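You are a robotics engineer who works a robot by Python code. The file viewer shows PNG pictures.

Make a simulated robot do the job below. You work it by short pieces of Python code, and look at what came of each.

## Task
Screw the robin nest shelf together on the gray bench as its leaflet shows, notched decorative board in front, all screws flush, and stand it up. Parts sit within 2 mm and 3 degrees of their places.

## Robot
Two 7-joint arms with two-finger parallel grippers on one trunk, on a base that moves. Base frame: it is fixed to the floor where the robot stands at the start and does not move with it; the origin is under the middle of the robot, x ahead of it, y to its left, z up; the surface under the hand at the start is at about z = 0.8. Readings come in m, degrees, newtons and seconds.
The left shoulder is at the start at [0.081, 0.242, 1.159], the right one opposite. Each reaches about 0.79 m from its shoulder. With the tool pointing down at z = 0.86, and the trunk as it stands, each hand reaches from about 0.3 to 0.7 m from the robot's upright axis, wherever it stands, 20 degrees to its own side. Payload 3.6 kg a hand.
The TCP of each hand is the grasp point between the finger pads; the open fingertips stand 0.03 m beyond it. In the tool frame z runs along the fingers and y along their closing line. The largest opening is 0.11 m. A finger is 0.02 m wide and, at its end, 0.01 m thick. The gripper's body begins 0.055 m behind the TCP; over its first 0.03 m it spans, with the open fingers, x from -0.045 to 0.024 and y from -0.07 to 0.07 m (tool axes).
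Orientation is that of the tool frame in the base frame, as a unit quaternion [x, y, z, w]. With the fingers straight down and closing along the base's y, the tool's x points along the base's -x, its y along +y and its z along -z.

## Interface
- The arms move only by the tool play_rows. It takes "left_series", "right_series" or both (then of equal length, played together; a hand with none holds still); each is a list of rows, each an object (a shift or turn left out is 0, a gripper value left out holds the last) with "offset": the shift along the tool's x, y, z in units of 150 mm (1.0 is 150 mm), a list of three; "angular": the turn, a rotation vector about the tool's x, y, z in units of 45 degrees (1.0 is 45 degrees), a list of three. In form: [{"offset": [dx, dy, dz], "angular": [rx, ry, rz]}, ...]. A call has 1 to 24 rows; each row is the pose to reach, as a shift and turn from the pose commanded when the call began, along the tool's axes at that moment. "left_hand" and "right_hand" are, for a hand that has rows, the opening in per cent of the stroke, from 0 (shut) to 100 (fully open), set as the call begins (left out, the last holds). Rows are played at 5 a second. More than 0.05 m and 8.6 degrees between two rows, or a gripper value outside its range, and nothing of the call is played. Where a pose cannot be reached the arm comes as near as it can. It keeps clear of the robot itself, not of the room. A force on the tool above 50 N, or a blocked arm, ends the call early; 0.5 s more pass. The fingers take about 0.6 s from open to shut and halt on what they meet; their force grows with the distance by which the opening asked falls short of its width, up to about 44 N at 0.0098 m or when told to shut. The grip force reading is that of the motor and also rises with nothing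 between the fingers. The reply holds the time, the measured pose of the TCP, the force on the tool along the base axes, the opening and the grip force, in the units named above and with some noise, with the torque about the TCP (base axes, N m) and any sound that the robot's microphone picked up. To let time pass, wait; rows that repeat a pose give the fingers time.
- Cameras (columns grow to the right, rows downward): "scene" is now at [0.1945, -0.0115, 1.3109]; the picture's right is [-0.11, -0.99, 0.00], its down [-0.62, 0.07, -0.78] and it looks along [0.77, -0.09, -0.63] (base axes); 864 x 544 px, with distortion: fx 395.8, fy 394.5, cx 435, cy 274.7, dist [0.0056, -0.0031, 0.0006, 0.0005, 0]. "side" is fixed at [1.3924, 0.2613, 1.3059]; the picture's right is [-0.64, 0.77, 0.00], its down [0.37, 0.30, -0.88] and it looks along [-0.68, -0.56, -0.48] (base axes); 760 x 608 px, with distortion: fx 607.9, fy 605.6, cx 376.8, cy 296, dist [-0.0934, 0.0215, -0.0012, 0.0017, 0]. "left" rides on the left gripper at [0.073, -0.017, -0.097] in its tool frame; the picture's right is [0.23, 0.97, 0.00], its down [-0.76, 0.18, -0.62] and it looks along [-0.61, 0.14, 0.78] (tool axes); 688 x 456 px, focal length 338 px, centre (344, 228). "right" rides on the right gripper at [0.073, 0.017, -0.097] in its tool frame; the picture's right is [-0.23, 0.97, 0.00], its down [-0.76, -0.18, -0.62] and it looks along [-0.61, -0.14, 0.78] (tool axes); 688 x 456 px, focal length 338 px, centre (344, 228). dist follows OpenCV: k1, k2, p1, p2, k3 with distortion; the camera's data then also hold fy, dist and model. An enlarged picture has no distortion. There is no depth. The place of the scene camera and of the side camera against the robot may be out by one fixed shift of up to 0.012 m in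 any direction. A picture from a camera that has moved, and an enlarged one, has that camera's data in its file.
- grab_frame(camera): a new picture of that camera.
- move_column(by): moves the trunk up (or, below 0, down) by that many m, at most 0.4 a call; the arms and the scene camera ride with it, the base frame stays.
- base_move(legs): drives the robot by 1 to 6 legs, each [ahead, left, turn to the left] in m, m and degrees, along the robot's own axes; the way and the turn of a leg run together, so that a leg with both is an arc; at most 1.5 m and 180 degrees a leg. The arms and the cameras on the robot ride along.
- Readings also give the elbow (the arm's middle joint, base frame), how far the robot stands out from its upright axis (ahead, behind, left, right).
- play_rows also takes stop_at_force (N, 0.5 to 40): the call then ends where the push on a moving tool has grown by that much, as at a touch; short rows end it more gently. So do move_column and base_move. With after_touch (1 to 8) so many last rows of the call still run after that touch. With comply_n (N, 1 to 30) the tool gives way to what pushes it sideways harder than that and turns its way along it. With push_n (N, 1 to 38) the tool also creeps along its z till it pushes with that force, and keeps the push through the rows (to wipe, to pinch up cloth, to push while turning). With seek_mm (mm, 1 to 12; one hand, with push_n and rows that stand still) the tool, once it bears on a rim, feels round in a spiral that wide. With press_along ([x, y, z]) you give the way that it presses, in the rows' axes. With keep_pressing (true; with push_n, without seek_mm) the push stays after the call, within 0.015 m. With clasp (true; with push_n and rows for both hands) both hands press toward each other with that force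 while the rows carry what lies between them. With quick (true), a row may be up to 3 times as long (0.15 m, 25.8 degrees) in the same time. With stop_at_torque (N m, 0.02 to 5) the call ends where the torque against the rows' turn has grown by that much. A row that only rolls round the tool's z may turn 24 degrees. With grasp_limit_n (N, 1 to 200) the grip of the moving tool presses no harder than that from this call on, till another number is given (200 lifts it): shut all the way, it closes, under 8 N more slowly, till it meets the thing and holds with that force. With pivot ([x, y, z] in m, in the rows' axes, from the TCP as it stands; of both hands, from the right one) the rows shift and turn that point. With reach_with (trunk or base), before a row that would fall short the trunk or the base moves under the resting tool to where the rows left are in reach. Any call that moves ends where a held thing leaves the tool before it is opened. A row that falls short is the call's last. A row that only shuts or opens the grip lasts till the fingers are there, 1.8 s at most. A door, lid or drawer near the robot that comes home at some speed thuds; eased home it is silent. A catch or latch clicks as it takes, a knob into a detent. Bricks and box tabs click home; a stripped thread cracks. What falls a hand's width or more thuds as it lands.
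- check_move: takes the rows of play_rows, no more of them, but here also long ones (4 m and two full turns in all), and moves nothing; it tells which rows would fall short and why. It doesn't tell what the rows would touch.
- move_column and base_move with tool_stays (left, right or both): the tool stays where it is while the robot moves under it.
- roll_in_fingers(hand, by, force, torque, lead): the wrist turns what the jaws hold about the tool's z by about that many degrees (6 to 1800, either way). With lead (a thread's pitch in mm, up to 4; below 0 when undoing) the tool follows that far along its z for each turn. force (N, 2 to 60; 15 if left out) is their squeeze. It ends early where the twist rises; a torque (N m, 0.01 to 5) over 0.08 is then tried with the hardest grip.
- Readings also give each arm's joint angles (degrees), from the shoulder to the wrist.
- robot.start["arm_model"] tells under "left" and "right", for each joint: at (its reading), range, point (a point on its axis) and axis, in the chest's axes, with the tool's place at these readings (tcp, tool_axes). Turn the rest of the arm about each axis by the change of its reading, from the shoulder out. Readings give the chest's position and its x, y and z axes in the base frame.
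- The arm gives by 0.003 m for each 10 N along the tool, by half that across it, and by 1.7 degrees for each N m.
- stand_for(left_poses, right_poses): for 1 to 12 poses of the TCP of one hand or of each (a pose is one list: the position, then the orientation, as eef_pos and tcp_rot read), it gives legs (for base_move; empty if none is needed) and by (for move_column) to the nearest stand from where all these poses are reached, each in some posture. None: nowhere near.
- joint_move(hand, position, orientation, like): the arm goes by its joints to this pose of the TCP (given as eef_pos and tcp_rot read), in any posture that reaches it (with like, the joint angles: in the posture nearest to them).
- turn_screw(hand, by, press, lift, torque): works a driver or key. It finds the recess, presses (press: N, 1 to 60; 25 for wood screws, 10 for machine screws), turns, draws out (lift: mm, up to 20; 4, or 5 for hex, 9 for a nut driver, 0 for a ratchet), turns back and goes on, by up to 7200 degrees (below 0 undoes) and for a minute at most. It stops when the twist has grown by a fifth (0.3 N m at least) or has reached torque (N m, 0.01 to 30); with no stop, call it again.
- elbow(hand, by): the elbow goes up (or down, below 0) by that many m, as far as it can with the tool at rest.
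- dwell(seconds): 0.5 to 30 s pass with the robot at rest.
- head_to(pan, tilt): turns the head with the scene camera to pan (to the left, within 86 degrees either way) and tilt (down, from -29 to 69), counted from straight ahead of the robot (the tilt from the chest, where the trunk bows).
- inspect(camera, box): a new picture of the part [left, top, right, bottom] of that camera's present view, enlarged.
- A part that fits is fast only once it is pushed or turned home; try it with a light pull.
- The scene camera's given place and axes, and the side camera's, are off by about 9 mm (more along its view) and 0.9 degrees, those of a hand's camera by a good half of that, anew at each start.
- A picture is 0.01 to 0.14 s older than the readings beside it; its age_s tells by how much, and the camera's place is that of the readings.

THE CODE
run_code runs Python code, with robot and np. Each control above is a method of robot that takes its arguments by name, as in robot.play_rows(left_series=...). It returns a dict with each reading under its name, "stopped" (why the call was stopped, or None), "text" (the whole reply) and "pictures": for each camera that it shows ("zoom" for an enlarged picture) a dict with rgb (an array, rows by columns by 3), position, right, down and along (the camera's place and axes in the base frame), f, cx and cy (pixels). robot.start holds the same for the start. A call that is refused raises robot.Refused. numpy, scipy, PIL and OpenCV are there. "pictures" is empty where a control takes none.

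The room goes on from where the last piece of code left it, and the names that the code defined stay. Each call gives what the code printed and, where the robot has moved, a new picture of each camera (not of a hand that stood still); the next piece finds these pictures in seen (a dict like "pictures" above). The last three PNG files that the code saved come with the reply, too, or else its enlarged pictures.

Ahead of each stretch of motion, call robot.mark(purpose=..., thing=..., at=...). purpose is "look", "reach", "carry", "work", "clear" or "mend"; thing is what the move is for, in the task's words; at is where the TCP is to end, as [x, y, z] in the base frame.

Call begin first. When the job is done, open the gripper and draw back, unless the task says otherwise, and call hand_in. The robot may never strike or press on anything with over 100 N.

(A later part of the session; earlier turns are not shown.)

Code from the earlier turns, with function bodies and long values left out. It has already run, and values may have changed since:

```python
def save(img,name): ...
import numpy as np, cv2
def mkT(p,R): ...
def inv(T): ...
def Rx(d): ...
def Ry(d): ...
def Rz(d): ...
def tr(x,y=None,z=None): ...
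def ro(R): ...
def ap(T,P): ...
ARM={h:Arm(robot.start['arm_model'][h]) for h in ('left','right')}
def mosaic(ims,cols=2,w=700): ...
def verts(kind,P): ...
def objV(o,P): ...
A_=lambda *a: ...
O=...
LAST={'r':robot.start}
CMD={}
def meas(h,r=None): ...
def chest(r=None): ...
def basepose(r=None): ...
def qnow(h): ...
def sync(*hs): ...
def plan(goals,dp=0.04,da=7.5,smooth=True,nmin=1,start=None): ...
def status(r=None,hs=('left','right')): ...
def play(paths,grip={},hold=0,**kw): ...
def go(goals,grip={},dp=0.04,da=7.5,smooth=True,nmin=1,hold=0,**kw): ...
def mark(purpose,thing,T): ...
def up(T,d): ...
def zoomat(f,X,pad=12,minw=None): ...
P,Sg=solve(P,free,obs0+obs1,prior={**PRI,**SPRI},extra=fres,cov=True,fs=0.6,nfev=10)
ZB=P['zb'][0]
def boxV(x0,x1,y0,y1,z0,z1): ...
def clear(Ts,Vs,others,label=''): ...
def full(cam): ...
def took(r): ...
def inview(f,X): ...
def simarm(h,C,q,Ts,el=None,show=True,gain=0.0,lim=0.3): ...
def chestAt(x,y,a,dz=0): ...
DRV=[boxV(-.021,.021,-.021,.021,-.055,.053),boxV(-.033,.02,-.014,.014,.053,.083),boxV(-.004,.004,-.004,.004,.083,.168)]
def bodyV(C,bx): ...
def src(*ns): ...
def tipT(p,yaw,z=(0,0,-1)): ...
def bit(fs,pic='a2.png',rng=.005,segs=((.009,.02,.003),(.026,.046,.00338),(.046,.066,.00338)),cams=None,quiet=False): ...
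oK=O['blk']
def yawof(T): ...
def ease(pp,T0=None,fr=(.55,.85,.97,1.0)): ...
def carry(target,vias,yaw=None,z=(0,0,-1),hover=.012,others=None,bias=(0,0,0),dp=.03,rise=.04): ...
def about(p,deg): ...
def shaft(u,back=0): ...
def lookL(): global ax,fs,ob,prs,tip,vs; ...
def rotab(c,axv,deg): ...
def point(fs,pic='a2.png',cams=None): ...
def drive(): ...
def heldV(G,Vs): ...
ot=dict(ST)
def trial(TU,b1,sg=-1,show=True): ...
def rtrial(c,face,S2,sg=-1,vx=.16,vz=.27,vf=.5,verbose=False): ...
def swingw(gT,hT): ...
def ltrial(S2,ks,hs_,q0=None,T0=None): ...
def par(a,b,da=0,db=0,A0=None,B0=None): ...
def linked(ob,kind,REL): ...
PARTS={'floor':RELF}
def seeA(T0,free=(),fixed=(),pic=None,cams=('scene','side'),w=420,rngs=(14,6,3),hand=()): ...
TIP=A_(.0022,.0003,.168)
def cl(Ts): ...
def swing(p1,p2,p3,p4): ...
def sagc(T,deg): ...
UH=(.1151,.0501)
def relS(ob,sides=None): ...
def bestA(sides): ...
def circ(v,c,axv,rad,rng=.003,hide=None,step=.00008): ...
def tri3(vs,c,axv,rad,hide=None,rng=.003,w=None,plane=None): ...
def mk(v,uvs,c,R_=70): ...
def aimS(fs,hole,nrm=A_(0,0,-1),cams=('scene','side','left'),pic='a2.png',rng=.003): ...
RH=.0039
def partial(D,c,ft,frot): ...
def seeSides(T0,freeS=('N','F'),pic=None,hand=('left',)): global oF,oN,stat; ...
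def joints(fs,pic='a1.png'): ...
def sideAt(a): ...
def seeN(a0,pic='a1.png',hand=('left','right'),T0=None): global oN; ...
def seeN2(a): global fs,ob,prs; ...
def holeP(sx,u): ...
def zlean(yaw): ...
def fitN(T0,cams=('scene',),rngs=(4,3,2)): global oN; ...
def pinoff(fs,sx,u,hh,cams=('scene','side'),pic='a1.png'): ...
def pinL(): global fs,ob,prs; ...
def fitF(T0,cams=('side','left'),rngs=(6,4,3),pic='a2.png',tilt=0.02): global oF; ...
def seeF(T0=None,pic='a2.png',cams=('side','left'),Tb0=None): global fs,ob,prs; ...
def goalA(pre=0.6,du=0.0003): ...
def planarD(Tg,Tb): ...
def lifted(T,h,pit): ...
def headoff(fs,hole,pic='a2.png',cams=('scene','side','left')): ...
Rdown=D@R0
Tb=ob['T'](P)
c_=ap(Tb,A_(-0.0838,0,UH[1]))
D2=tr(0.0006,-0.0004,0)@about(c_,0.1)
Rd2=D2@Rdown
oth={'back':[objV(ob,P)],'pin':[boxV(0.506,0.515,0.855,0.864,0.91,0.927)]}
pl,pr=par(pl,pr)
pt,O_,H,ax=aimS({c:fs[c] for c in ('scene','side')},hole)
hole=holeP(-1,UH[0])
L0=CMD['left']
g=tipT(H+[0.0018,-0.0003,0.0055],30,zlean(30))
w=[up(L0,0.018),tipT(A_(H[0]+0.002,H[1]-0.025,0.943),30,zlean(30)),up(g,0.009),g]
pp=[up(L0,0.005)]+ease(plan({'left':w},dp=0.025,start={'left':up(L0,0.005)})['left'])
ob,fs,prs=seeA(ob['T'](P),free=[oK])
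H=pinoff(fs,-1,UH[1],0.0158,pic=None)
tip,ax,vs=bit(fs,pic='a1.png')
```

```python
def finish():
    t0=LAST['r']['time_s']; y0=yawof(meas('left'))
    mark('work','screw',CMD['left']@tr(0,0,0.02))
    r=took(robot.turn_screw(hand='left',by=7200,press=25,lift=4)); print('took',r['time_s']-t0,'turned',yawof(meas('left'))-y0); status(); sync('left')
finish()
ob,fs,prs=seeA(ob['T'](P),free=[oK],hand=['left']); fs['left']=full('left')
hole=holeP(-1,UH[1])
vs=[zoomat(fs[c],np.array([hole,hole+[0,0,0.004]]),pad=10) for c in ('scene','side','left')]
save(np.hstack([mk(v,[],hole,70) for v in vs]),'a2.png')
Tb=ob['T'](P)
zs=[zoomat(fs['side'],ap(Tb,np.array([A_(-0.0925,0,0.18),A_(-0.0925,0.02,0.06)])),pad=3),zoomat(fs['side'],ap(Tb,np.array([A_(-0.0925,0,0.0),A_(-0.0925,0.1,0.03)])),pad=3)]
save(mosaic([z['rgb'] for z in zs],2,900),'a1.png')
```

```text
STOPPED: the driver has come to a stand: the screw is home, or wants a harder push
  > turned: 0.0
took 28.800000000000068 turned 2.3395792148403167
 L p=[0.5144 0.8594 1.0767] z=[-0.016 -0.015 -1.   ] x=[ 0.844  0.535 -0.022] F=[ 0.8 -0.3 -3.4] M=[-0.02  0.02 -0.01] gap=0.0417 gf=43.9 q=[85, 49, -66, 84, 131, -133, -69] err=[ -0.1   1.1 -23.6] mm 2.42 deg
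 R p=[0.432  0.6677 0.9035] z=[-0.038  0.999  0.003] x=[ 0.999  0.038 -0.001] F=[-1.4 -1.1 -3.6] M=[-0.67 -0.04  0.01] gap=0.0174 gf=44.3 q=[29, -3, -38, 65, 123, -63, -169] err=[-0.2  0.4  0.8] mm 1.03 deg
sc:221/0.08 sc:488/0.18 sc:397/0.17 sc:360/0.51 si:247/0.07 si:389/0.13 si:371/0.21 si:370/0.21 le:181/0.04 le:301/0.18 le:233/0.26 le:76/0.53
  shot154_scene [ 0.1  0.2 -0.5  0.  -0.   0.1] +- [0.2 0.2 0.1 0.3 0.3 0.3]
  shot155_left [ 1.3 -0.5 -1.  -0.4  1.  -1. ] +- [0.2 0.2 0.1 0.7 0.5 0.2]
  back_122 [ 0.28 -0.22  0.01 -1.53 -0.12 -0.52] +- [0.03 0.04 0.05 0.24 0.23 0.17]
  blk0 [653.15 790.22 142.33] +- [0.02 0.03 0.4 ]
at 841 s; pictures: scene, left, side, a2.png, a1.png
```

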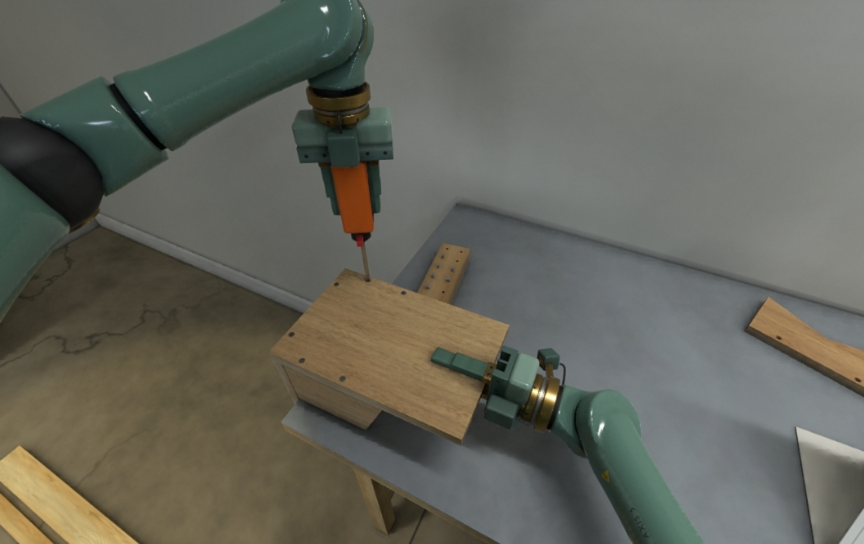

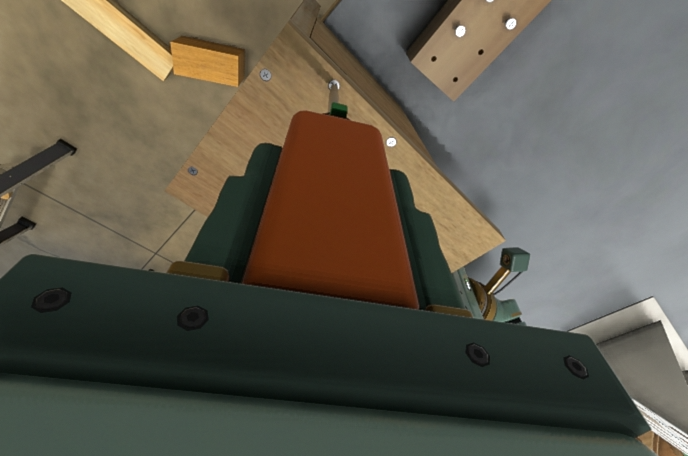

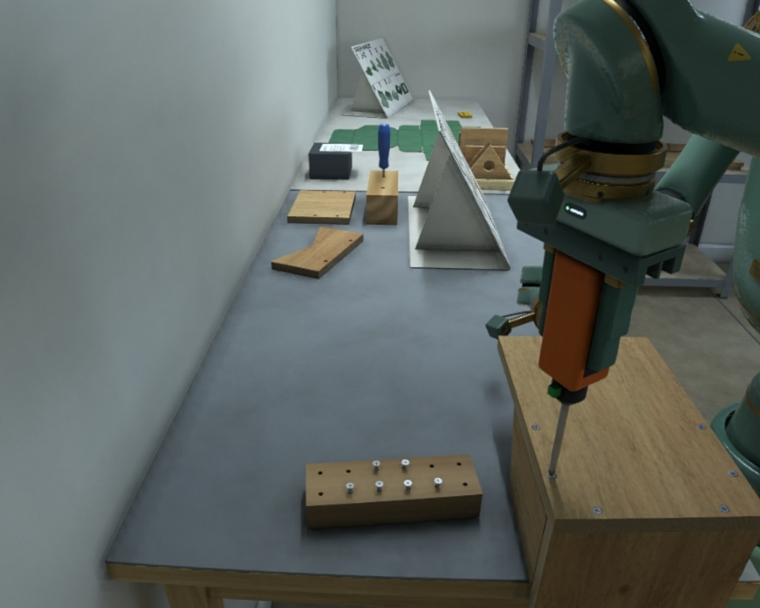

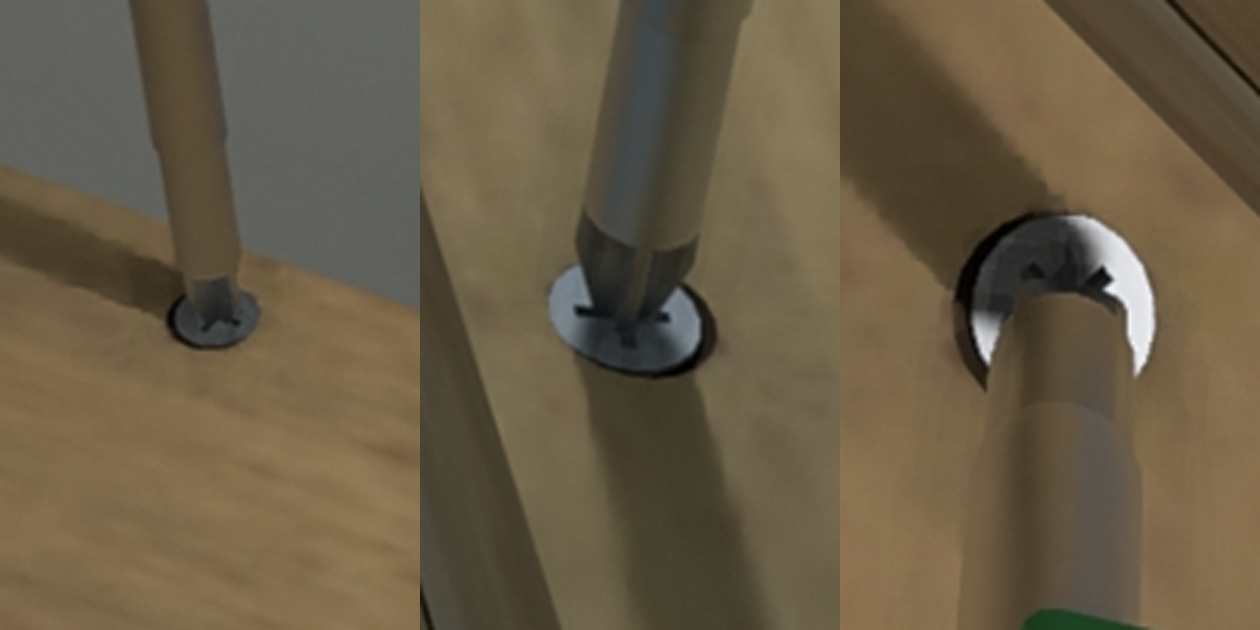

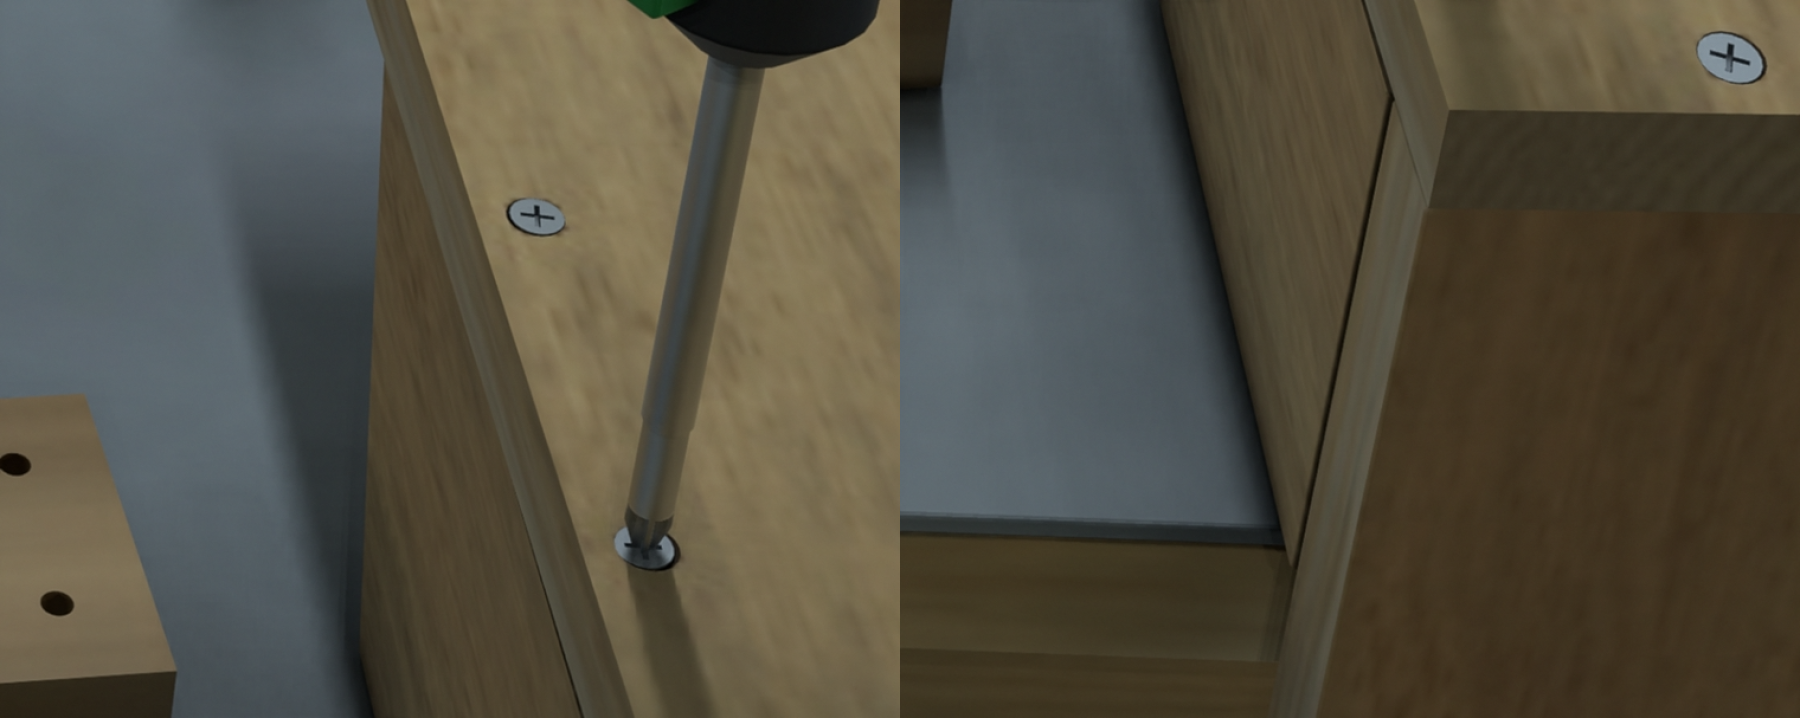

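```python
def flush(fs,c,nrm,cams=('scene','side'),hide=None,label=''):
    vs=[zoomat(fs[k_],np.array([c]),pad=8) for k_ in cams if inview(fs[k_],np.array([c]))[0]]
    H,q1,r1,u1=tri3(vs,c,nrm,RH,hide=hide,rng=0.0012)
    d=H-c; print(label,q1,r1,'off',(d*1e3).round(2),'proud %.2f'%(-d@nrm*1e3))
    return [mk(v,[a],c,45) for v,a in zip(vs,u1)]
ims=[]
Tb=ob['T'](P)
for nm,p_ in [('nU',(0.0838,UH[0])),('nL',(0.0838,UH[1])),('fU',(-0.0838,UH[0])),('fL',(-0.0838,UH[1])),('f1',(0.055,0.0087)),('f2',(-0.055,0.0087))]:
    ims+=flush(fs,ap(Tb,A_(p_[0],-0.0172,p_[1])),Tb[:3,1],hide=0.0034 if nm=='fL' else None,label=nm)
save(mosaic(ims,6,300),'a1.png')
```

```text
nU ['sc 1.6', 'si 1.8'] [-0.44  0.04 -0.44 -0.03] off [ 0.22 -0.02  0.08] proud 0.08
nL ['sc 1.6', 'si 1.9'] [-0.39 -0.03 -0.39  0.02] off [ 0.21 -0.08  0.04] proud 0.04
fU ['sc 1.3', 'si 2.0'] [-0.26  0.15 -0.27 -0.13] off [-0.07 -0.31  0.16] proud 0.16
fL ['sc 1.5', 'si 1.7'] [ 0.29 -0.12  0.29  0.11] off [-0.02 -0.23 -0.21] proud -0.21
f1 ['sc 1.5', 'si 2.1'] [-0.05 -0.   -0.05  0.  ] off [0.3  0.06 0.17] proud 0.17
f2 ['sc 1.4', 'si 2.7'] [ 0.03 -0.01  0.03  0.01] off [ 0.01 -0.4  -0.34] proud -0.34
at 841 s; pictures: a1.png
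```

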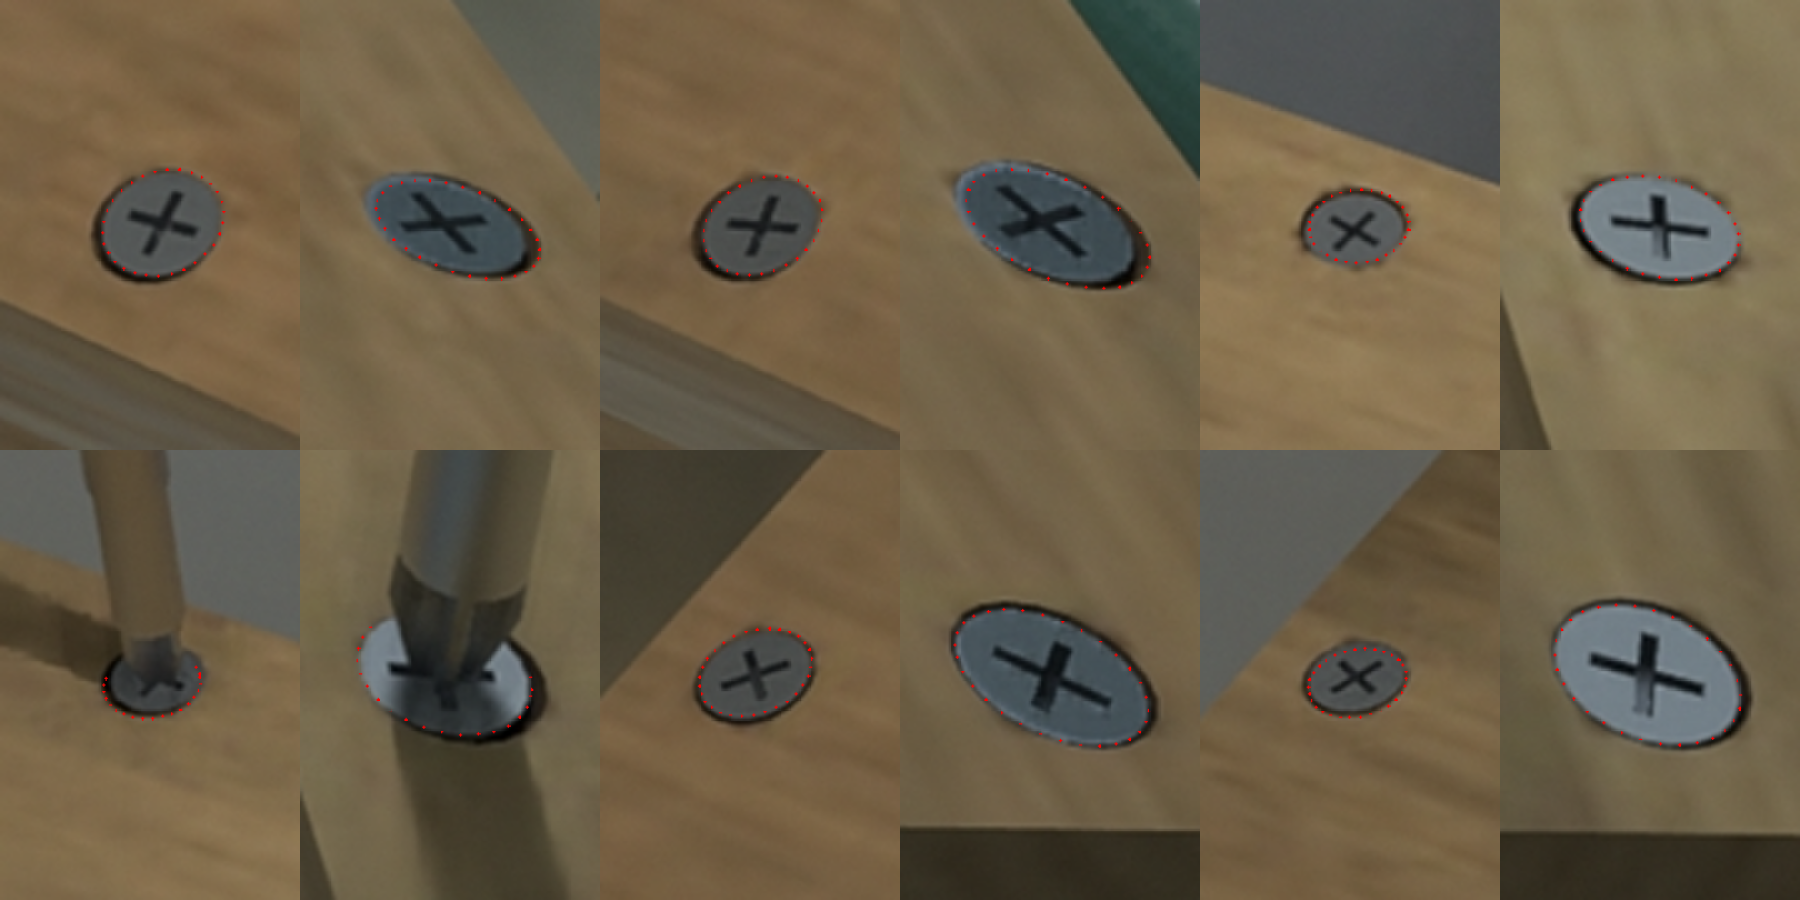

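```python
PARTS['sideF']=tr(-0.0847,0.0004,0.0180)@ro(Ry(0.7))
for n_ in ['bodyV','armclear','simseq','iksols','rank','jpath','basepose','arcleg','dense','rtrial','vdist','statics','pressT','dragto','locflat','flatgoal','simride','pct','dirz']:
    try: src(n_)
    except Exception as e: print(n_, e)
print(basepose(), chest()[:3,3]); print(ARM['right'].rng.T)
GA=inv(ob['T'](P))@meas('right'); print(GA)
print(O['front']['T'](P)); print(O['roof']['T'](P))
```

```text
eturn_const1 | (3) reraise1}

rank (h, C, T0, wpsl, others, n=60, top=8) | seqpath h, T0 wpsl (3) un2 =>Ts, ends L0 =>out | iksols h, C T0, n (4) for =>q | quicksim h, C q, Ts (4) un3 =>Q, em =>mg | em 0.004 bool(<) if_true << | Q None None 4 bslice3 [] x L0 for =>x armclear h, x C, others (4) app << END =>cl =>x cl 0 [] k bmap0 for =>k k min k T1 <c> make_function set_function_attribute8 cl (0) (1) map_add2 << END =>cl =>k out .append min mg 25 (2) min min cl .values (0) (1) 40 (2) 0.5 * + np .abs np .diff Q 0 ('axis',) (2) (1) .max (0) 0.2 * - q, Q mg, cl T5 (1) ; << | END | out .sort <c> make_function ('key',) (1) ; | out None top [:] for un5 =>s =>q, Q =>mg, cl print '%.0f margin %.0f step %.0f' s mg np .abs np .diff Q 0 ('axis',) (2) (1) .max (0) T3 % q .round (0) .astype int (1) .tolist (0) '->' ends e L0 for =>e Q e [] .round (0) .astype int (1) .tolist (0) app << END =>e cl 'elb' ap C ARM h [] .fk q (1) 1 [] (2) 3 [] .round 2 (1) (7) ; << END | print len out (1) 'feasible' (2) ; out RET    {| return_generator ; .0 for =>c, c k [] yield_value0 ; << END return_const0 | (3) reraise1} {x 0 [] unary_negative RET}

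jpath (h, C, q0, q1, n=16) | np .linspace 0 1 n (3) f L0 for =>f, q0 np .array q1 (1) q0 - f * + app << END =>Q =>f Q, Q q L0 for =>q, C ARM h [] .fk q (1) 0 [] @ app << END =>q T2 RET  

basepose (r=None) | r copy1 if_true ; LAST 'r' [] 'robot x, y, heading' [] un3 =>x, y =>a B x, y 0 L3 (1) =>p np .array p 0 [] p 1 [] a np .degrees TH (1) - L3 (1) RET

arcleg (frm, to) | Rz frm 2 [] unary_negative (1) None 2 bslice2 None 2 bslice2 T2 [] np .array to None 2 [:] (1) np .array frm None 2 [:] (1) - @ =>d, to 2 [] frm 2 [] - =>a np .radians a (1) =>th | abs th (1) 1e-06 bool(<) if_false 1 >> th 2 / np .sin th 2 / (1) / =>k Rz a unary_negative 2 / (1) None 2 bslice2 None 2 bslice2 T2 [] d @ k * =>v float v 0 [] (1) float v 1 [] (1) float a (1) L3 RET

dense (T0, wps, dp=0.04, da=7.5, smooth=True) | T0 L1 list wps (1) + =>Ts zip Ts, Ts 1 None [:] (2) a b L0 for un2 =>a, b max np .linalg .norm b :3 3 T2 [] a :3 3 T2 [] - (1) dp / ang a :3 :3 T2 [] b :3 :3 T2 [] (2) da / 0.001 (3) app << END =>c =>a =>b np .r_ 0 np .cumsum c (1) T2 [] =>u | np .array Ts T L0 for =>T, T :3 3 T2 [] app << END =>T (1) =>Pp smooth if_false len Ts (1) 2 bool(>) if_false PchipInterpolator u Pp (2) >> Pp u T2 <c> make_function set_function_attribute8 =>pf | Slerp u Rot .from_matrix Ts T L0 for =>T, T :3 :3 T2 [] app << END =>T (1) (2) =>sl np .linspace 0 u -1 [] 600 (3) =>s pf s (1) =>p sl s (1) =>R | np .maximum np .linalg .norm np .diff p 0 ('axis',) (2) 1 ('axis',) (2) dp / np .degrees R None -1 [:] .inv (0) R 1 None [:] * .magnitude (0) (1) da / (2) =>d np .r_ 0 np .cumsum d (1) T2 [] =>cum | cum pf s sl u T5 <c> make_function set_function_attribute8 =>at | at cum -1 [] T2 RET    {np .array range 3 (1) k L0 for =>k np .interp s u Pp None None bslice2 k T2 [] (3) app << END =>k (1) .T RET } {| np .clip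 np .interp f cum -1 [] * cum s (3) 0 u -1 [] (3) =>ss zip pf ss (1) sl ss (1) .as_matrix (0) (2) a b L0 for un2 =>a, b mkT a, b (2) app << END =>b =>a RET }

rtrial (c, face, S2, sg=-1, vx=0.16, vz=0.27, vf=0.5, verbose=False) | asmUp c, face (2) =>TU, TU GA @ =>sU | up R0 0.03 (2) up lerpT R0 sU 0.5 (3) 0.085 (2) up sU 0.03 (2) sU L4 =>w | back_ sU 0.055 (2) =>off, TU GT sg (1) @ =>gT | chestAt L0 S2 None 3 [:] ext 0.119 list_append1 (6) (0) =>C1 chestAt S2 (0) =>C2 | Cc inv C1 (1) @ back_ gT 0.1 (2) @ =>hov | lerpT off, hov vf (3) =>mid ap TU A_ vx t unary_negative 2 / vz (3) (2) mid :3 3 T2 []= | seqpath 'right' R0 w, off mid hov L3 L2 (3) un2 =>Ts =>e1 | quicksim 'right' Cc qnow 'right' (1) Ts (4) un3 =>Q =>em =>mg | em 0.004 bool(>) if_false return_const0 | TA2 GT sg (1) @ =>hT | Q -1 [] =>q | np .linspace 0 1 6 (3) 1 None [:] for =>f ARM 'right' [] .ik inv chestAt L0 S2 None 3 [:] ext 0.119 f S2 3 [] 0.119 - * + list_append1 (6) (0) (1) back_ gT 0.1 0.1 f * - (2) @ q 9 2 ('it', 'margin') (4) un2 =>q =>e << END | lerpT gT hT 0.5 (3) =>m1 (0.46, 0.55, 1.15) m1 :3 3 T2 []= | tr 0 -0.04 0.205 (3) hT @ =>m2 | seqpath 'right' gT up gT 0.04 (2) m1 m2 tr 0 0.015 0.19 (3) hT @ L4 tr 0 0.015 0.1 (3) hT @ tr 0 0.012 0.02 (3) hT @ hT L3 L2 (3) un2 =>Ts2 =>e2 | quicksim 'right' C2 q Ts2 (4) un3 =>Q2 =>em2 =>mg2 | em2 0.004 bool(>) if_false return_const0 | min mg mg2 (2) np .abs np .diff Q 0 ('axis',) (2) (1) .max (0) np .abs np .diff Q2 0 ('axis',) (2) (1) .max (0) Q e1 0 [] [] Q -1 [] q Q2 e2 0 [] [] Q2 -1 [] T5 x L0 for =>x x .round (0) .astype int (1) .tolist (0) app << END =>x T4 RET 

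vdist (As, Bs, n=9) | 9 =>best | As for =>a | Bs for =>b | np .linalg .norm a .mean 0 (1) b .mean 0 (1) - (1) np .linalg .norm a, a .mean 0 (1) - 1 ('axis',) (2) .max (0) - np .linalg .norm b, b .mean 0 (1) - 1 ('axis',) (2) .max (0) - best bool(>) if_false << | min best sdist samp a, n (2) b (2) .min (0) sdist samp b, n (2) a (2) .min (0) (3) =>best << | END << | END | best RET

statics () | O 'bench' [] 'T' [] P (1) =>Tb P 'benchdim' [] un2 =>a, b | ap Tb boxV 0 a, b unary_negative 0 -0.03 0 (6) (2) L1 ap Tb boxV a 0.003 + a 0.1 + -1.5 0.6 -0.3 0.9 (6) (2) L1 prism L0 ((0.8, 0.438), (1.064, 0.59), (1.064, 0.597), (0.8, 0.636)) ext 1 -0.215 0.205 (4) L1 ap O 'blk' [] 'T' [] P (1) boxV -0.09 0.09 -0.03 0.03 0 0.044 (6) (2) L1 objV O 'dblk' [] P (2) L1 ('bench', 'wall', 'leaflet', 'blk', 'dblk') bconst_key_map5 RET

pressT (tip, yaw, tilt, cam=1) | dirz yaw, tilt (2) =>z, cam dirz yaw, tilt 90 + (2) * =>x mkT np .array tip (1) 0 0 0.01 np .sin np .radians tilt (1) (1) * L3 + 0.03 z * - ori z, x (2) (2) RET

dragto (ob, Tgoal, frac, push=18, dtilt=0, dp=0.015, h='right', loc=True) | ob 'T' [] P (1) =>T0 CMD h [] .copy (0) =>ds lerpT T0, Tgoal frac (3) =>Tm, Tm inv T0 (1) @ ds @ =>de | dtilt if_false de tr 0 0 0.03 (3) @ ro Ry dtilt (1) (1) @ tr 0 0 -0.03 (3) @ =>de | mark 'work' 'back board' 'floor board' 'roof board' ('back', 'floor', 'roof') bconst_key_map3 ob 'kind' [] [] de (3) ; | go h, de bmap1 dp, push ds :3 :3 T2 [] .T L0 (0, 0, -1) ext @ x L0 for =>x float x (1) app << END =>x ('dp', 'push_n', 'press_along') (4) =>r status h L1 ('hs',) (1) ; setflat ob, Tm (2) ; | loc if_false locflat ob (1) ; return_const0 return_const0 

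locflat (ob, span=(0.025, 0.03, 0.1), pic='a1.png', cams=('side', 'scene')) | P ob 'key' [] [] .copy (0) =>exp coarse ob, span cams c L0 for =>c full c (1) app << END =>c (3) ; L0 =>prs | cams for =>c, prs shoot c, ob L1 c 'side' bool(!=) if_false ANCH L1 >> L0 + ob L1 stat + (3) += =>prs << END | fit prs, ob 'key' [] L1 pic 450 ('pic', 'w') (4) ; print 'vs expected' P ob 'key' [] [] exp - 1000 * 'centre' objV ob P (2) .mean 0 (1) 'yaw' np .degrees P ob 'key' [] [] 2 [] (1) (6) ; prs RET 

flatgoal (kind, c, yaw) | tr 0 0 ZB (3) ro Rz yaw (1) (1) @ flatT kind P (2) @ =>T ap T verts kind P (2) (2) .mean 0 (1) =>m tr c 0 [] m 0 [] - c 1 [] m 1 [] - 0 (3) T @ RET

simride (h, q, T, b0, b1, n=12) | L0 =>out | np .linspace 0 1 n 1 + (3) 1 None [:] for =>f | np .array b0 (1) 1 f - * np .array b1 (1) f * + =>b | ARM h [] .ik inv chestAt b (0) (1) T @ q 9 2 ('it', 'margin') (4) un2 =>q, e out .append e (1) ; << | END | q max out (1) T2 RET

pct (gap) float np .clip gap 0.11 / 100 * 0 100 (3) (1) RET

dirz (yaw, tilt) | np .array np .sin np .radians tilt (1) (1) np .cos np .radians yaw (1) (1) * np .sin np .radians tilt (1) (1) np .sin np .radians yaw (1) (1) * np .cos np .radians tilt (1) (1) unary_negative L3 (1) RET

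[0.0027 0.4989 2.9   ] [0.0393 0.5045 1.235 ]
[[ -66.  -23. -147.    2. -164. -164. -172.]
 [ 170.  147.  147.  144.  164.  164.  172.]]
[[-1.      0.0018  0.0032  0.0024]
 [ 0.0018  1.     -0.0027 -0.0101]
 [-0.0032 -0.0027 -1.      0.2377]
 [ 0.      0.      0.      1.    ]]
[[ 0.3562 -0.      0.9344  0.7634]
 [ 0.9344  0.     -0.3562  0.1682]
 [ 0.      1.      0.      0.7983]
 [ 0.      0.      0.      1.    ]]
[[-0.0028  1.      0.      0.7655]
 [-1.     -0.0028  0.     -0.1103]
 [ 0.      0.      1.      0.7983]
 [ 0.      0.      0.      1.    ]]
at 841 s; pictures: none, as the robot has not moved
```

```python
for n_ in ['bodyV','armclear','simseq','iksols']:
    try: src(n_)
    except Exception as e: print(n_, e)
print([ (V.min(0).round(3),V.max(0).round(3)) for V in bodyV(chest(),basepose())])
print(robot.check_move(right_series=[{'offset':[0,0,0]}])['text'])
```

```text
bodyV (C, bx) | ap C boxV -0.15 0.15 -0.17 0.17 -0.33 0.1 (6) (2) ap tr bx 0 [] bx 1 [] 0 (3) boxV -0.11 0.11 -0.11 0.11 0.4 C (2, 3) [] 0.3 - (6) (2) L2 RET

armclear (h, q=None, C=None, others=None) | ap C if_not_none chest (0) >> C ARM h [] .fk q if_not_none qnow h (1) >> q (1) 1 [] (2) =>Pp np .linspace 0 1 12 (3) None None bslice2 None T2 [] =>s np .r_ Pp 1 [] 0.4 0.6 s * + Pp 3 [] Pp 1 [] - * + Pp 3 [] s, Pp 5 [] Pp 3 [] - * + T2 [] =>X | others copy1 if_true ; statics (0) .items (0) k Bs bmap0 for un2 =>k, Bs k round min X T1 <c> make_function set_function_attribute8 Bs (0) (1) 0.05 - 1000 * (1) map_add2 << END =>Bs =>k RET  {| return_generator ; .0 for =>V sdist X V (2) .min (0) yield_value0 ; << END return_const0 | (3) reraise1}

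simseq (h, C, q, T0, named, others=None, held=None, gap=0.11) | named for un2 =>nm, w | plan h w bmap1 h T0 bmap1 ('start',) (2) h [] =>Ts print '%-8s' nm % ' ' ('end',) (2) ; simarm h C, q Ts 0.05 ('lim',) (5) un2 =>q, o_ Ts -1 [] =>T0 | others copy1 if_true ; ST =>ot, o_ None None 2 bslice3 [] o_ -1 None [:] + x L0 for =>x armclear h x 0 [] C, ot (4) app << END =>cl =>x ot .items (0) k Bs bmap0 for un2 =>k =>Bs k round 1000 min Bs gap h held T4 <c> make_function set_function_attribute8 Ts None None 2 bslice3 [] Ts -1 None [:] + (0) (1) * (1) map_add2 << END =>gc =>k =>Bs | print '         arm' cl 0 [] k bmap0 for =>k min k T1 <c> make_function set_function_attribute8 cl (0) (1) 100 bool(<) if_true << k min k T1 <c> make_function set_function_attribute8 cl (0) (1) map_add2 << END =>k 'hand' gc .items (0) k v bmap0 for un2 =>k =>v v 100 bool(<) if_true << k v map_add2 << END =>v =>k (4) ; << | END | q, T0 T2 RET     {| return_generator ; .0 for =>T vdist at_ T gripV h gap (2) held copy1 if_true ; L0 + (2) Bs 5 (3) yield_value0 ; << END return_const1 | (3) reraise1} {| return_generator ; .0 for =>c, c k [] yield_value0 ; << END return_const0 | (3) reraise1} {| return_generator ; .0 for =>c, c k [] yield_value0 ; << END return_const0 | (3) reraise1}

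iksols (h, C, T, n=60, seed=0) | ARM h [] =>A np .random .RandomState seed (1) =>rs L0 =>S inv C (1) =>Ci | range n (1) for =>k | np .r_ rs .uniform 0 130 (2) rs .uniform 10 70 (2) rs .uniform -130 -20 (2) rs .uniform 40 130 (2) rs .uniform -160 160 3 (3) T5 [] =>q0, A .ik Ci, T @ q0 50 6 ('it', 'margin') (4) un2 =>q =>e | e 0.001 bool(<) if_true << all q T1 <c> make_function set_function_attribute8 S (0) (1) if_true << S .append q (1) ; << | END | S RET {| return_generator ; .0 for =>s np .abs q s - (1) .max (0) 18 > yield_value0 ; << END return_const1 | (3) reraise1}

[(array([-0.154,  0.325,  0.891]), array([0.208, 0.682, 1.351])), (array([-0.107,  0.389,  0.4  ]), array([0.113, 0.609, 0.935]))]
every row is in reach
at 841 s; pictures: scene, side
```

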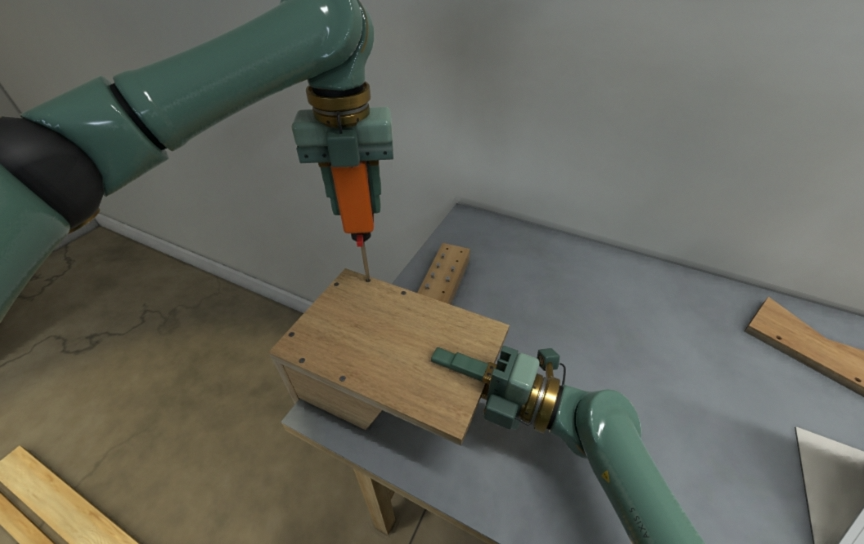

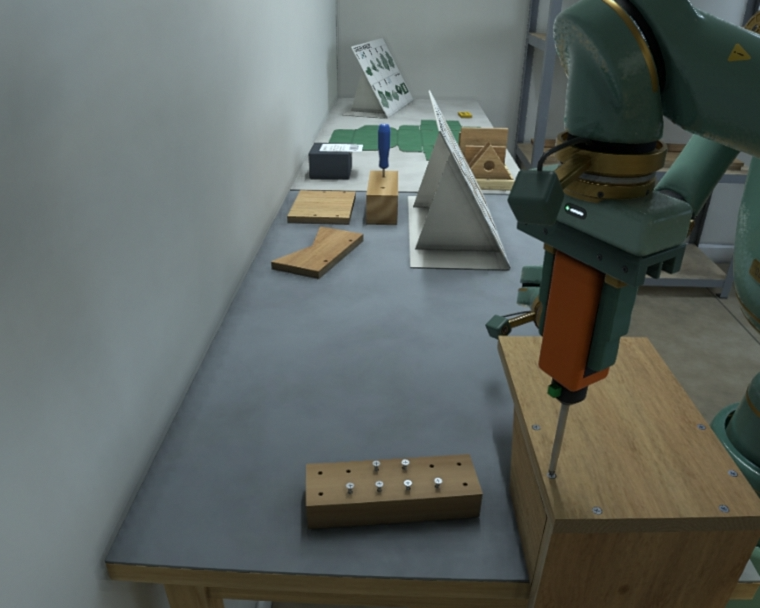

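```python
R0n=np.array([[-1,0,0],[0,0,-1],[0,-1,0.]])
def asmVs(extra=()):
    Vs=[verts('back',P)]+[ap(R_,verts(k_.rstrip('NF'),P)) for k_,R_ in PARTS.items()]
    return Vs
def handAt(p,th,psi,G=None):
    G=GA if G is None else G
    R=Rz(psi)@Rx(-th)@R0n
    return mkT(np.array(p,float),R@G[:3,:3])
def edgeX(Y): return 0.2933+(0.8815-Y)*0.00954
def layPose(phi,Yt,gapf=0.008):
    # TCP such that the fingertip stays gapf off the bench edge
    X=edgeX(Yt)-gapf-0.011*np.sin(np.radians(phi))-0.03*np.cos(np.radians(phi))
    return handAt((X,Yt,ZB+0.0172+GA[1,3]),180,phi+90)
HV=heldV(GA,asmVs())
def minz(T): return min(ap(T,V)[:,2].min() for V in HV)
def flippath(phi,Yt,ph=(0.43,0.48),sgn=1):
    g=layPose(phi,Yt); ps=phi+90 if sgn>0 else phi+90-360
    R0_=CMD['right']
    w=[up(R0_,0.03),handAt((0.432,0.672,1.00),6,2),handAt((0.432,0.64,1.10),25,2),handAt((0.432,0.57,1.135),55,2+0.05*ps),handAt((ph[0],ph[1],1.11),85,0.25*ps),handAt((ph[0]-0.02,ph[1]-0.03,1.085),92,0.55*ps),
       handAt((0.36,(ph[1]+Yt)/2-0.02,1.075),105,0.85*ps),handAt((0.31,Yt+0.015,1.02),130,ps),handAt((0.275,Yt+0.005,0.93),155,ps),handAt(g[:3,3]+[0,0,0.05],175,ps),up(g,0.015)]
    return w
C=chest(); bodies={'body':bodyV(C,basepose())}
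for sgn in (1,-1):
  for phi,Yt in [(20,0.33),(30,0.33),(30,0.38),(45,0.36),(45,0.42),(55,0.42)]:
    w=flippath(phi,Yt,sgn=sgn); pp=plan({'right':w})['right']
    print(sgn,phi,Yt,len(pp),end=' ')
    simarm('right',C,qnow('right'),pp)
    if sgn==1: clear(pp[3::2],HV,{**bodies,'bench':ot['bench'],'leaflet':ot['leaflet'],'blk':ot['blk']})
```

```text
1 20 0.33 35 R err 0.213 end [18, 49, -103, 105, -63, -99, -114] min [18, -1, -106, 74, -63, -131, -163] max [95, 75, -38, 142, 137, -57, -77] elbow [0.12 0.05 1.01] wrist [0.08 0.27 0.82]
clear  16 {'body': '30@15', 'bench': '18@0', 'leaflet': '70@7', 'blk': '43@0'}
1 30 0.33 36 R err 0.222 end [14, 54, -96, 104, -79, -83, -114] min [14, -1, -98, 74, -79, -131, -170] max [95, 85, -38, 142, 137, -57, -77] elbow [0.11 0.03 1.03] wrist [0.09 0.24 0.82]
clear  17 {'body': '15@15', 'bench': '15@16', 'leaflet': '77@6', 'blk': '43@0'}
1 30 0.38 36 R err 0.170 end [28, 44, -114, 105, -64, -95, -117] min [28, -1, -118, 74, -64, -131, -169] max [95, 61, -38, 142, 137, -57, -77] elbow [0.16 0.07 1.  ] wrist [0.09 0.29 0.82]
clear  17 {'body': '18@15', 'bench': '15@16', 'leaflet': '76@7', 'blk': '43@0'}
1 45 0.36 37 R err 0.215 end [31, 53, -113, 103, -84, -78, -110] min [30, -1, -119, 74, -84, -133, -170] max [95, 80, -38, 142, 138, -54, -79] elbow [0.16 0.04 1.04] wrist [0.13 0.23 0.82]
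clear  17 {'body': '9@15', 'bench': '19@0', 'leaflet': '81@6', 'blk': '42@0'}
1 45 0.42 37 R err 0.135 end [38, 42, -122, 104, -71, -83, -118] min [30, -1, -131, 74, -71, -133, -170] max [95, 53, -38, 142, 138, -57, -79] elbow [0.2  0.08 1.01] wrist [0.13 0.29 0.82]
clear  17 {'body': '12@15', 'bench': '19@0', 'leaflet': '80@6', 'blk': '42@0'}
1 55 0.42 38 R err 0.193 end [40, 45, -120, 103, -85, -71, -113] min [13, -1, -131, 74, -85, -156, -170] max [94, 59, -32, 142, 138, -57, -79] elbow [0.2  0.07 1.03] wrist [0.15 0.26 0.82]
clear  18 {'body': '5@16', 'bench': '15@17', 'leaflet': '84@6', 'blk': '42@0'}
-1 20 0.33 51 R err 0.247 end [-20, 44, -52, 106, -100, -64, 170] min [-46, -1, -118, 74, -100, -109, -158] max [125, 76, -20, 142, 133, -21, 170] elbow [-0.01  0.06  1.01] wrist [0.08 0.26 0.82]
-1 30 0.33 50 R err 0.267 end [-10, 52, -64, 105, -101, -64, 170] min [-27, -1, -116, 74, -101, -109, -158] max [122, 85, -38, 142, 133, -43, 170] elbow [0.03 0.03 1.03] wrist [0.1  0.23 0.83]
-1 30 0.38 50 R err 0.169 end [-40, -5, 1, 105, -63, 49, 116] min [-46, -5, -115, 74, -78, -110, -158] max [122, 57, 1, 142, 133, 49, 170] elbow [-0.14  0.28  1.  ] wrist [0.09 0.29 0.82]
-1 45 0.36 48 R err 0.286 end [8, 55, -82, 105, -105, -60, 170] min [-25, -1, -113, 74, -105, -110, -158] max [119, 79, -38, 142, 134, -22, 170] elbow [0.09 0.02 1.03] wrist [0.13 0.22 0.83]
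-1 45 0.42 48 R err 0.130 end [-35, 6, -9, 104, -65, 46, 122] min [-38, -1, -112, 74, -73, -110, -158] max [119, 57, -9, 142, 134, 46, 170] elbow [-0.11  0.22  0.98] wrist [0.13 0.29 0.82]
-1 55 0.42 47 R err 0.119 end [-29, 18, -15, 103, -62, 46, 126] min [-31, -1, -110, 74, -67, -110, -158] max [117, 63, -15, 142, 134, 46, 170] elbow [-0.07  0.17  0.97] wrist [0.15 0.26 0.82]
at 841 s; pictures: none, as the robot has not moved
```

```python
def flippath(phi,Yt,ph=(0.45,0.48),sgn=1,Xp=0.47,Yp=None):
    g=layPose(phi,Yt); ps=phi+90 if sgn>0 else phi+90-360
    R0_=CMD['right']; Yp=Yt+0.06 if Yp is None else Yp
    w=[up(R0_,0.03),handAt((0.432,0.672,1.00),6,2),handAt((0.432,0.64,1.10),25,2),handAt((0.435,0.57,1.135),55,2+0.05*ps),handAt((ph[0],ph[1],1.105),85,0.25*ps),handAt((ph[0],ph[1]-0.02,1.08),92,0.55*ps),
       handAt((Xp,Yp,1.06),105,0.85*ps),handAt((Xp,Yp,1.015),130,ps),handAt((Xp-0.04,Yp-0.01,0.94),157,ps),handAt((0.33,Yt+0.02,0.905),176,ps),handAt(g[:3,3]+[0.005,0,0.075],179,ps),up(g,0.015)]
    return w
for dz in (0.07,0.12):
  C=chestAt(0.0027,0.4989,2.9,dz); bodies={'body':bodyV(C,basepose())}
  q0=ARM['right'].ik(inv(C)@CMD['right'],qnow('right'),it=20,margin=2)[0]
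  for phi,Yt in [(20,0.33),(30,0.33),(30,0.38),(45,0.36),(45,0.42)]:
    w=flippath(phi,Yt); pp=plan({'right':w})['right']
    print(dz,phi,Yt,len(pp),end=' ')
    q_,o_=simarm('right',C,q0,pp)
    if dz==0.07: clear(pp[3::2],HV,{**bodies,'bench':ot['bench'],'leaflet':ot['leaflet'],'blk':ot['blk']})
    if phi==30 and Yt==0.38:
        for i,x in enumerate(o_): print('   ',i,x[0].round().astype(int),round(x[1],3),pp[i][:3,3].round(2))
```

```text
0.07 20 0.33 38 R err 0.022 end [26, 47, -114, 106, -55, -108, -111] min [26, -1, -118, 75, -55, -133, -170] max [95, 54, -39, 135, 136, -56, -76] elbow [0.15 0.05 1.01] wrist [0.08 0.27 0.82]
clear  18 {'body': '39@16', 'bench': '15@17', 'leaflet': '76@6', 'blk': '43@0'}
0.07 30 0.33 39 R err 0.080 end [30, 51, -118, 106, -65, -98, -111] min [30, -1, -122, 75, -65, -135, -170] max [95, 58, -39, 134, 137, -56, -77] elbow [0.16 0.04 1.02] wrist [0.09 0.24 0.82]
clear  18 {'body': '20@17', 'bench': '18@0', 'leaflet': '79@6', 'blk': '43@0'}
0.07 30 0.38 39 R err 0.039 end [32, 42, -121, 106, -58, -101, -116] min [30, -1, -125, 75, -58, -134, -170] max [95, 48, -39, 131, 137, -56, -77] elbow [0.18 0.07 1.  ] wrist [0.09 0.29 0.82]
clear  18 {'body': '21@17', 'bench': '18@0', 'leaflet': '79@6', 'blk': '43@0'}
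    0 [  30   -1  -39   75  115  -61 -157] 0.0 [0.43 0.67 0.94]
    1 [  33    1  -42   84  107  -57 -144] 0.0 [0.43 0.67 0.98]
    2 [  39    4  -46   91   99  -56 -127] 0.0 [0.43 0.67 1.02]
    3 [  47    8  -49   97   94  -60 -111] 0.0 [0.43 0.66 1.06]
    4 [ 55  11 -51 102  95 -67 -96] 0.0 [0.43 0.65 1.09]
    5 [ 62  13 -53 103  99 -74 -89] 0.0 [0.43 0.63 1.11]
    6 [ 69  15 -56 103 105 -81 -84] 0.0 [0.43 0.61 1.12]
    7 [ 75  16 -58 102 111 -88 -80] 0.0 [0.43 0.6  1.13]
    8 [ 81  17 -61 101 118 -94 -77] 0.0 [0.43 0.58 1.13]
    9 [  85   18  -63  100  123 -100  -77] 0.0 [0.44 0.56 1.13]
    10 [  88   19  -66   99  128 -106  -79] 0.0 [0.44 0.54 1.13]
    11 [  90   20  -68   98  132 -112  -82] 0.0 [0.44 0.52 1.12]
    12 [  92   21  -71   98  134 -117  -84] 0.0 [0.45 0.5  1.12]
    13 [  94   21  -74   98  136 -121  -86] 0.0 [0.45 0.49 1.11]
    14 [  95   20  -76   98  137 -124  -89] 0.0 [0.45 0.48 1.1 ]
    15 [  94   21  -76   99  136 -126  -95] 0.0 [0.45 0.47 1.1 ]
    16 [  93   21  -76  100  135 -127 -101] 0.0 [0.45 0.47 1.09]
    17 [  92   21  -76  100  134 -129 -107] 0.0 [0.45 0.47 1.09]
    18 [  91   21  -76  101  133 -130 -113] 0.0 [0.45 0.46 1.08]
    19 [  90   22  -75  103  132 -131 -119] 0.0 [0.45 0.46 1.08]
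    20 [  88   23  -74  105  128 -132 -125] 0.0 [0.45 0.45 1.07]
    21 [  86   24  -72  107  125 -132 -132] 0.0 [0.46 0.45 1.07]
    22 [  84   25  -70  108  121 -133 -140] 0.0 [0.46 0.44 1.07]
    23 [  80   25  -67  110  117 -134 -148] 0.0 [0.47 0.44 1.06]
    24 [  76   26  -64  113  112 -134 -155] 0.0 [0.47 0.44 1.06]
    25 [  69   26  -59  118  103 -133 -162] 0.0 [0.47 0.44 1.05]
    26 [  61   26  -54  122   91 -130 -170] 0.005 [0.47 0.44 1.04]
    27 [  62   33  -61  125   78 -112 -170] 0.039 [0.47 0.44 1.03]
    28 [  79   41  -85  127   65  -86 -170] 0.039 [0.47 0.44 1.01]
    29 [  86   42 -102  130   46  -76 -170] 0.002 [0.47 0.44 1.  ]
    30 [  85   42 -111  131   26  -74 -159] 0.0 [0.45 0.44 0.97]
    31 [  79   43 -115  131    8  -76 -151] 0.0 [0.44 0.43 0.95]
    32 [  72   44 -118  130   -8  -80 -144] 0.0 [0.42 0.43 0.93]
    33 [  63   45 -120  129  -23  -85 -139] 0.0 [0.39 0.42 0.92]
    34 [  56   46 -122  128  -36  -90 -133] 0.0 [0.35 0.41 0.91]
    35 [  49   47 -124  125  -46  -95 -129] 0.0 [0.31 0.39 0.9 ]
    36 [  42   48 -125  124  -52  -99 -127] 0.0 [0.28 0.38 0.89]
    37 [  36   46 -123  116  -56 -101 -122] 0.0 [0.26 0.38 0.86]
    38 [  32   42 -121  106  -58 -101 -116] 0.0 [0.26 0.38 0.82]
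0.07 45 0.36 40 R err 0.185 end [32, 52, -115, 105, -83, -79, -111] min [30, -1, -117, 76, -83, -162, -170] max [95, 61, -15, 129, 137, -45, -78] elbow [0.17 0.03 1.03] wrist [0.13 0.23 0.82]
clear  19 {'body': '18@17', 'bench': '15@18', 'leaflet': '84@6', 'blk': '42@0'}
0.07 45 0.42 40 R err 0.128 end [37, 42, -121, 105, -71, -83, -119] min [30, -1, -125, 76, -71, -146, -170] max [96, 47, -39, 126, 137, -53, -78] elbow [0.2  0.08 1.01] wrist [0.13 0.29 0.82]
clear  19 {'body': '21@17', 'bench': '15@18', 'leaflet': '83@6', 'blk': '42@0'}
0.12 20 0.33 38 R err 0.024 end [23, 41, -113, 92, -53, -108, -103] min [23, -14, -117, 59, -53, -136, -170] max [79, 49, -20, 126, 128, -74, -76] elbow [0.14 0.08 1.04] wrist [0.08 0.27 0.82]
0.12 30 0.33 39 R err 0.070 end [26, 44, -116, 91, -64, -99, -103] min [25, -14, -124, 59, -64, -136, -170] max [93, 52, -20, 125, 129, -58, -77] elbow [0.15 0.07 1.05] wrist [0.09 0.24 0.82]
0.12 30 0.38 39 R err 0.039 end [28, 37, -119, 91, -58, -100, -108] min [25, -14, -123, 59, -58, -136, -170] max [90, 43, -20, 123, 129, -65, -77] elbow [0.16 0.1  1.03] wrist [0.09 0.29 0.82]
    0 [  25  -14  -20   59  108  -78 -164] 0.0 [0.43 0.67 0.94]
    1 [  25  -11  -24   71  103  -75 -152] 0.0 [0.43 0.67 0.98]
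    2 [  27   -8  -29   81   96  -74 -138] 0.0 [0.43 0.67 1.02]
    3 [  32   -4  -33   89   92  -76 -122] 0.0 [0.43 0.66 1.06]
    4 [  38   -1  -36   96   91  -83 -106] 0.0 [0.43 0.65 1.09]
    5 [ 44   2 -39  98  93 -90 -96] 0.0 [0.43 0.63 1.11]
    6 [ 50   5 -41  99  98 -97 -89] 0.0 [0.43 0.61 1.12]
    7 [  56    8  -44   99  104 -103  -83] 0.0 [0.43 0.6  1.13]
    8 [  62   10  -48   98  110 -109  -78] 0.0 [0.43 0.58 1.13]
    9 [  66   12  -51   97  115 -115  -77] 0.0 [0.44 0.56 1.13]
    10 [  70   14  -54   97  120 -120  -78] 0.0 [0.44 0.54 1.13]
    11 [  72   15  -57   96  124 -124  -80] 0.0 [0.44 0.52 1.12]
    12 [  75   17  -60   96  126 -128  -82] 0.0 [0.45 0.5  1.12]
    13 [  77   18  -65   95  128 -131  -84] 0.0 [0.45 0.49 1.11]
    14 [  79   18  -67   96  129 -133  -87] 0.0 [0.45 0.48 1.1 ]
    15 [  78   18  -68   96  128 -134  -94] 0.0 [0.45 0.47 1.1 ]
    16 [  78   18  -68   97  127 -135 -100] 0.0 [0.45 0.47 1.09]
    17 [  77   19  -69   98  126 -136 -107] 0.0 [0.45 0.47 1.09]
    18 [  77   19  -69   99  125 -136 -114] 0.0 [0.45 0.46 1.08]
    19 [  76   20  -69  100  123 -136 -121] 0.0 [0.45 0.46 1.08]
    20 [  74   21  -68  102  119 -136 -128] 0.0 [0.45 0.45 1.07]
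    21 [  72   21  -66  104  115 -136 -136] 0.0 [0.46 0.45 1.07]
    22 [  69   22  -64  105  111 -136 -145] 0.0 [0.46 0.44 1.07]
    23 [  66   22  -62  107  106 -136 -154] 0.0 [0.47 0.44 1.06]
    24 [  62   23  -58  109  100 -135 -162] 0.0 [0.47 0.44 1.06]
    25 [  55   23  -54  114   89 -130 -170] 0.007 [0.47 0.44 1.05]
    26 [  59   30  -63  117   79 -112 -170] 0.036 [0.47 0.44 1.04]
    27 [  74   37  -86  120   68  -87 -170] 0.039 [0.47 0.44 1.03]
    28 [  90   37 -110  121   52  -68 -170] 0.012 [0.47 0.44 1.01]
    29 [  90   37 -118  122   34  -65 -160] 0.0 [0.47 0.44 1.  ]
    30 [  84   37 -121  123   16  -68 -151] 0.0 [0.45 0.44 0.97]
    31 [  75   38 -121  121    0  -72 -144] 0.0 [0.44 0.43 0.95]
    32 [  67   39 -121  119  -15  -76 -138] 0.0 [0.42 0.43 0.93]
    33 [  59   41 -122  118  -28  -82 -132] 0.0 [0.39 0.42 0.92]
    34 [  51   42 -122  116  -40  -88 -126] 0.0 [0.35 0.41 0.91]
    35 [  44   43 -122  113  -48  -94 -122] 0.0 [0.31 0.39 0.9 ]
    36 [  38   43 -123  111  -53  -98 -120] 0.0 [0.28 0.38 0.89]
    37 [  32   41 -121  103  -56 -100 -114] 0.0 [0.26 0.38 0.86]
    38 [  28   37 -119   91  -58 -100 -108] 0.0 [0.26 0.38 0.82]
0.12 45 0.36 40 R err 0.163 end [28, 45, -114, 90, -82, -82, -103] min [25, -13, -128, 60, -82, -153, -170] max [92, 54, -20, 121, 129, -41, -78] elbow [0.16 0.06 1.06] wrist [0.13 0.23 0.82]
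0.12 45 0.42 40 R err 0.107 end [32, 36, -119, 90, -73, -84, -110] min [25, -13, -128, 60, -73, -143, -170] max [101, 43, -20, 118, 129, -45, -78] elbow [0.18 0.1  1.04] wrist [0.13 0.29 0.82]
at 841 s; pictures: none, as the robot has not moved
```

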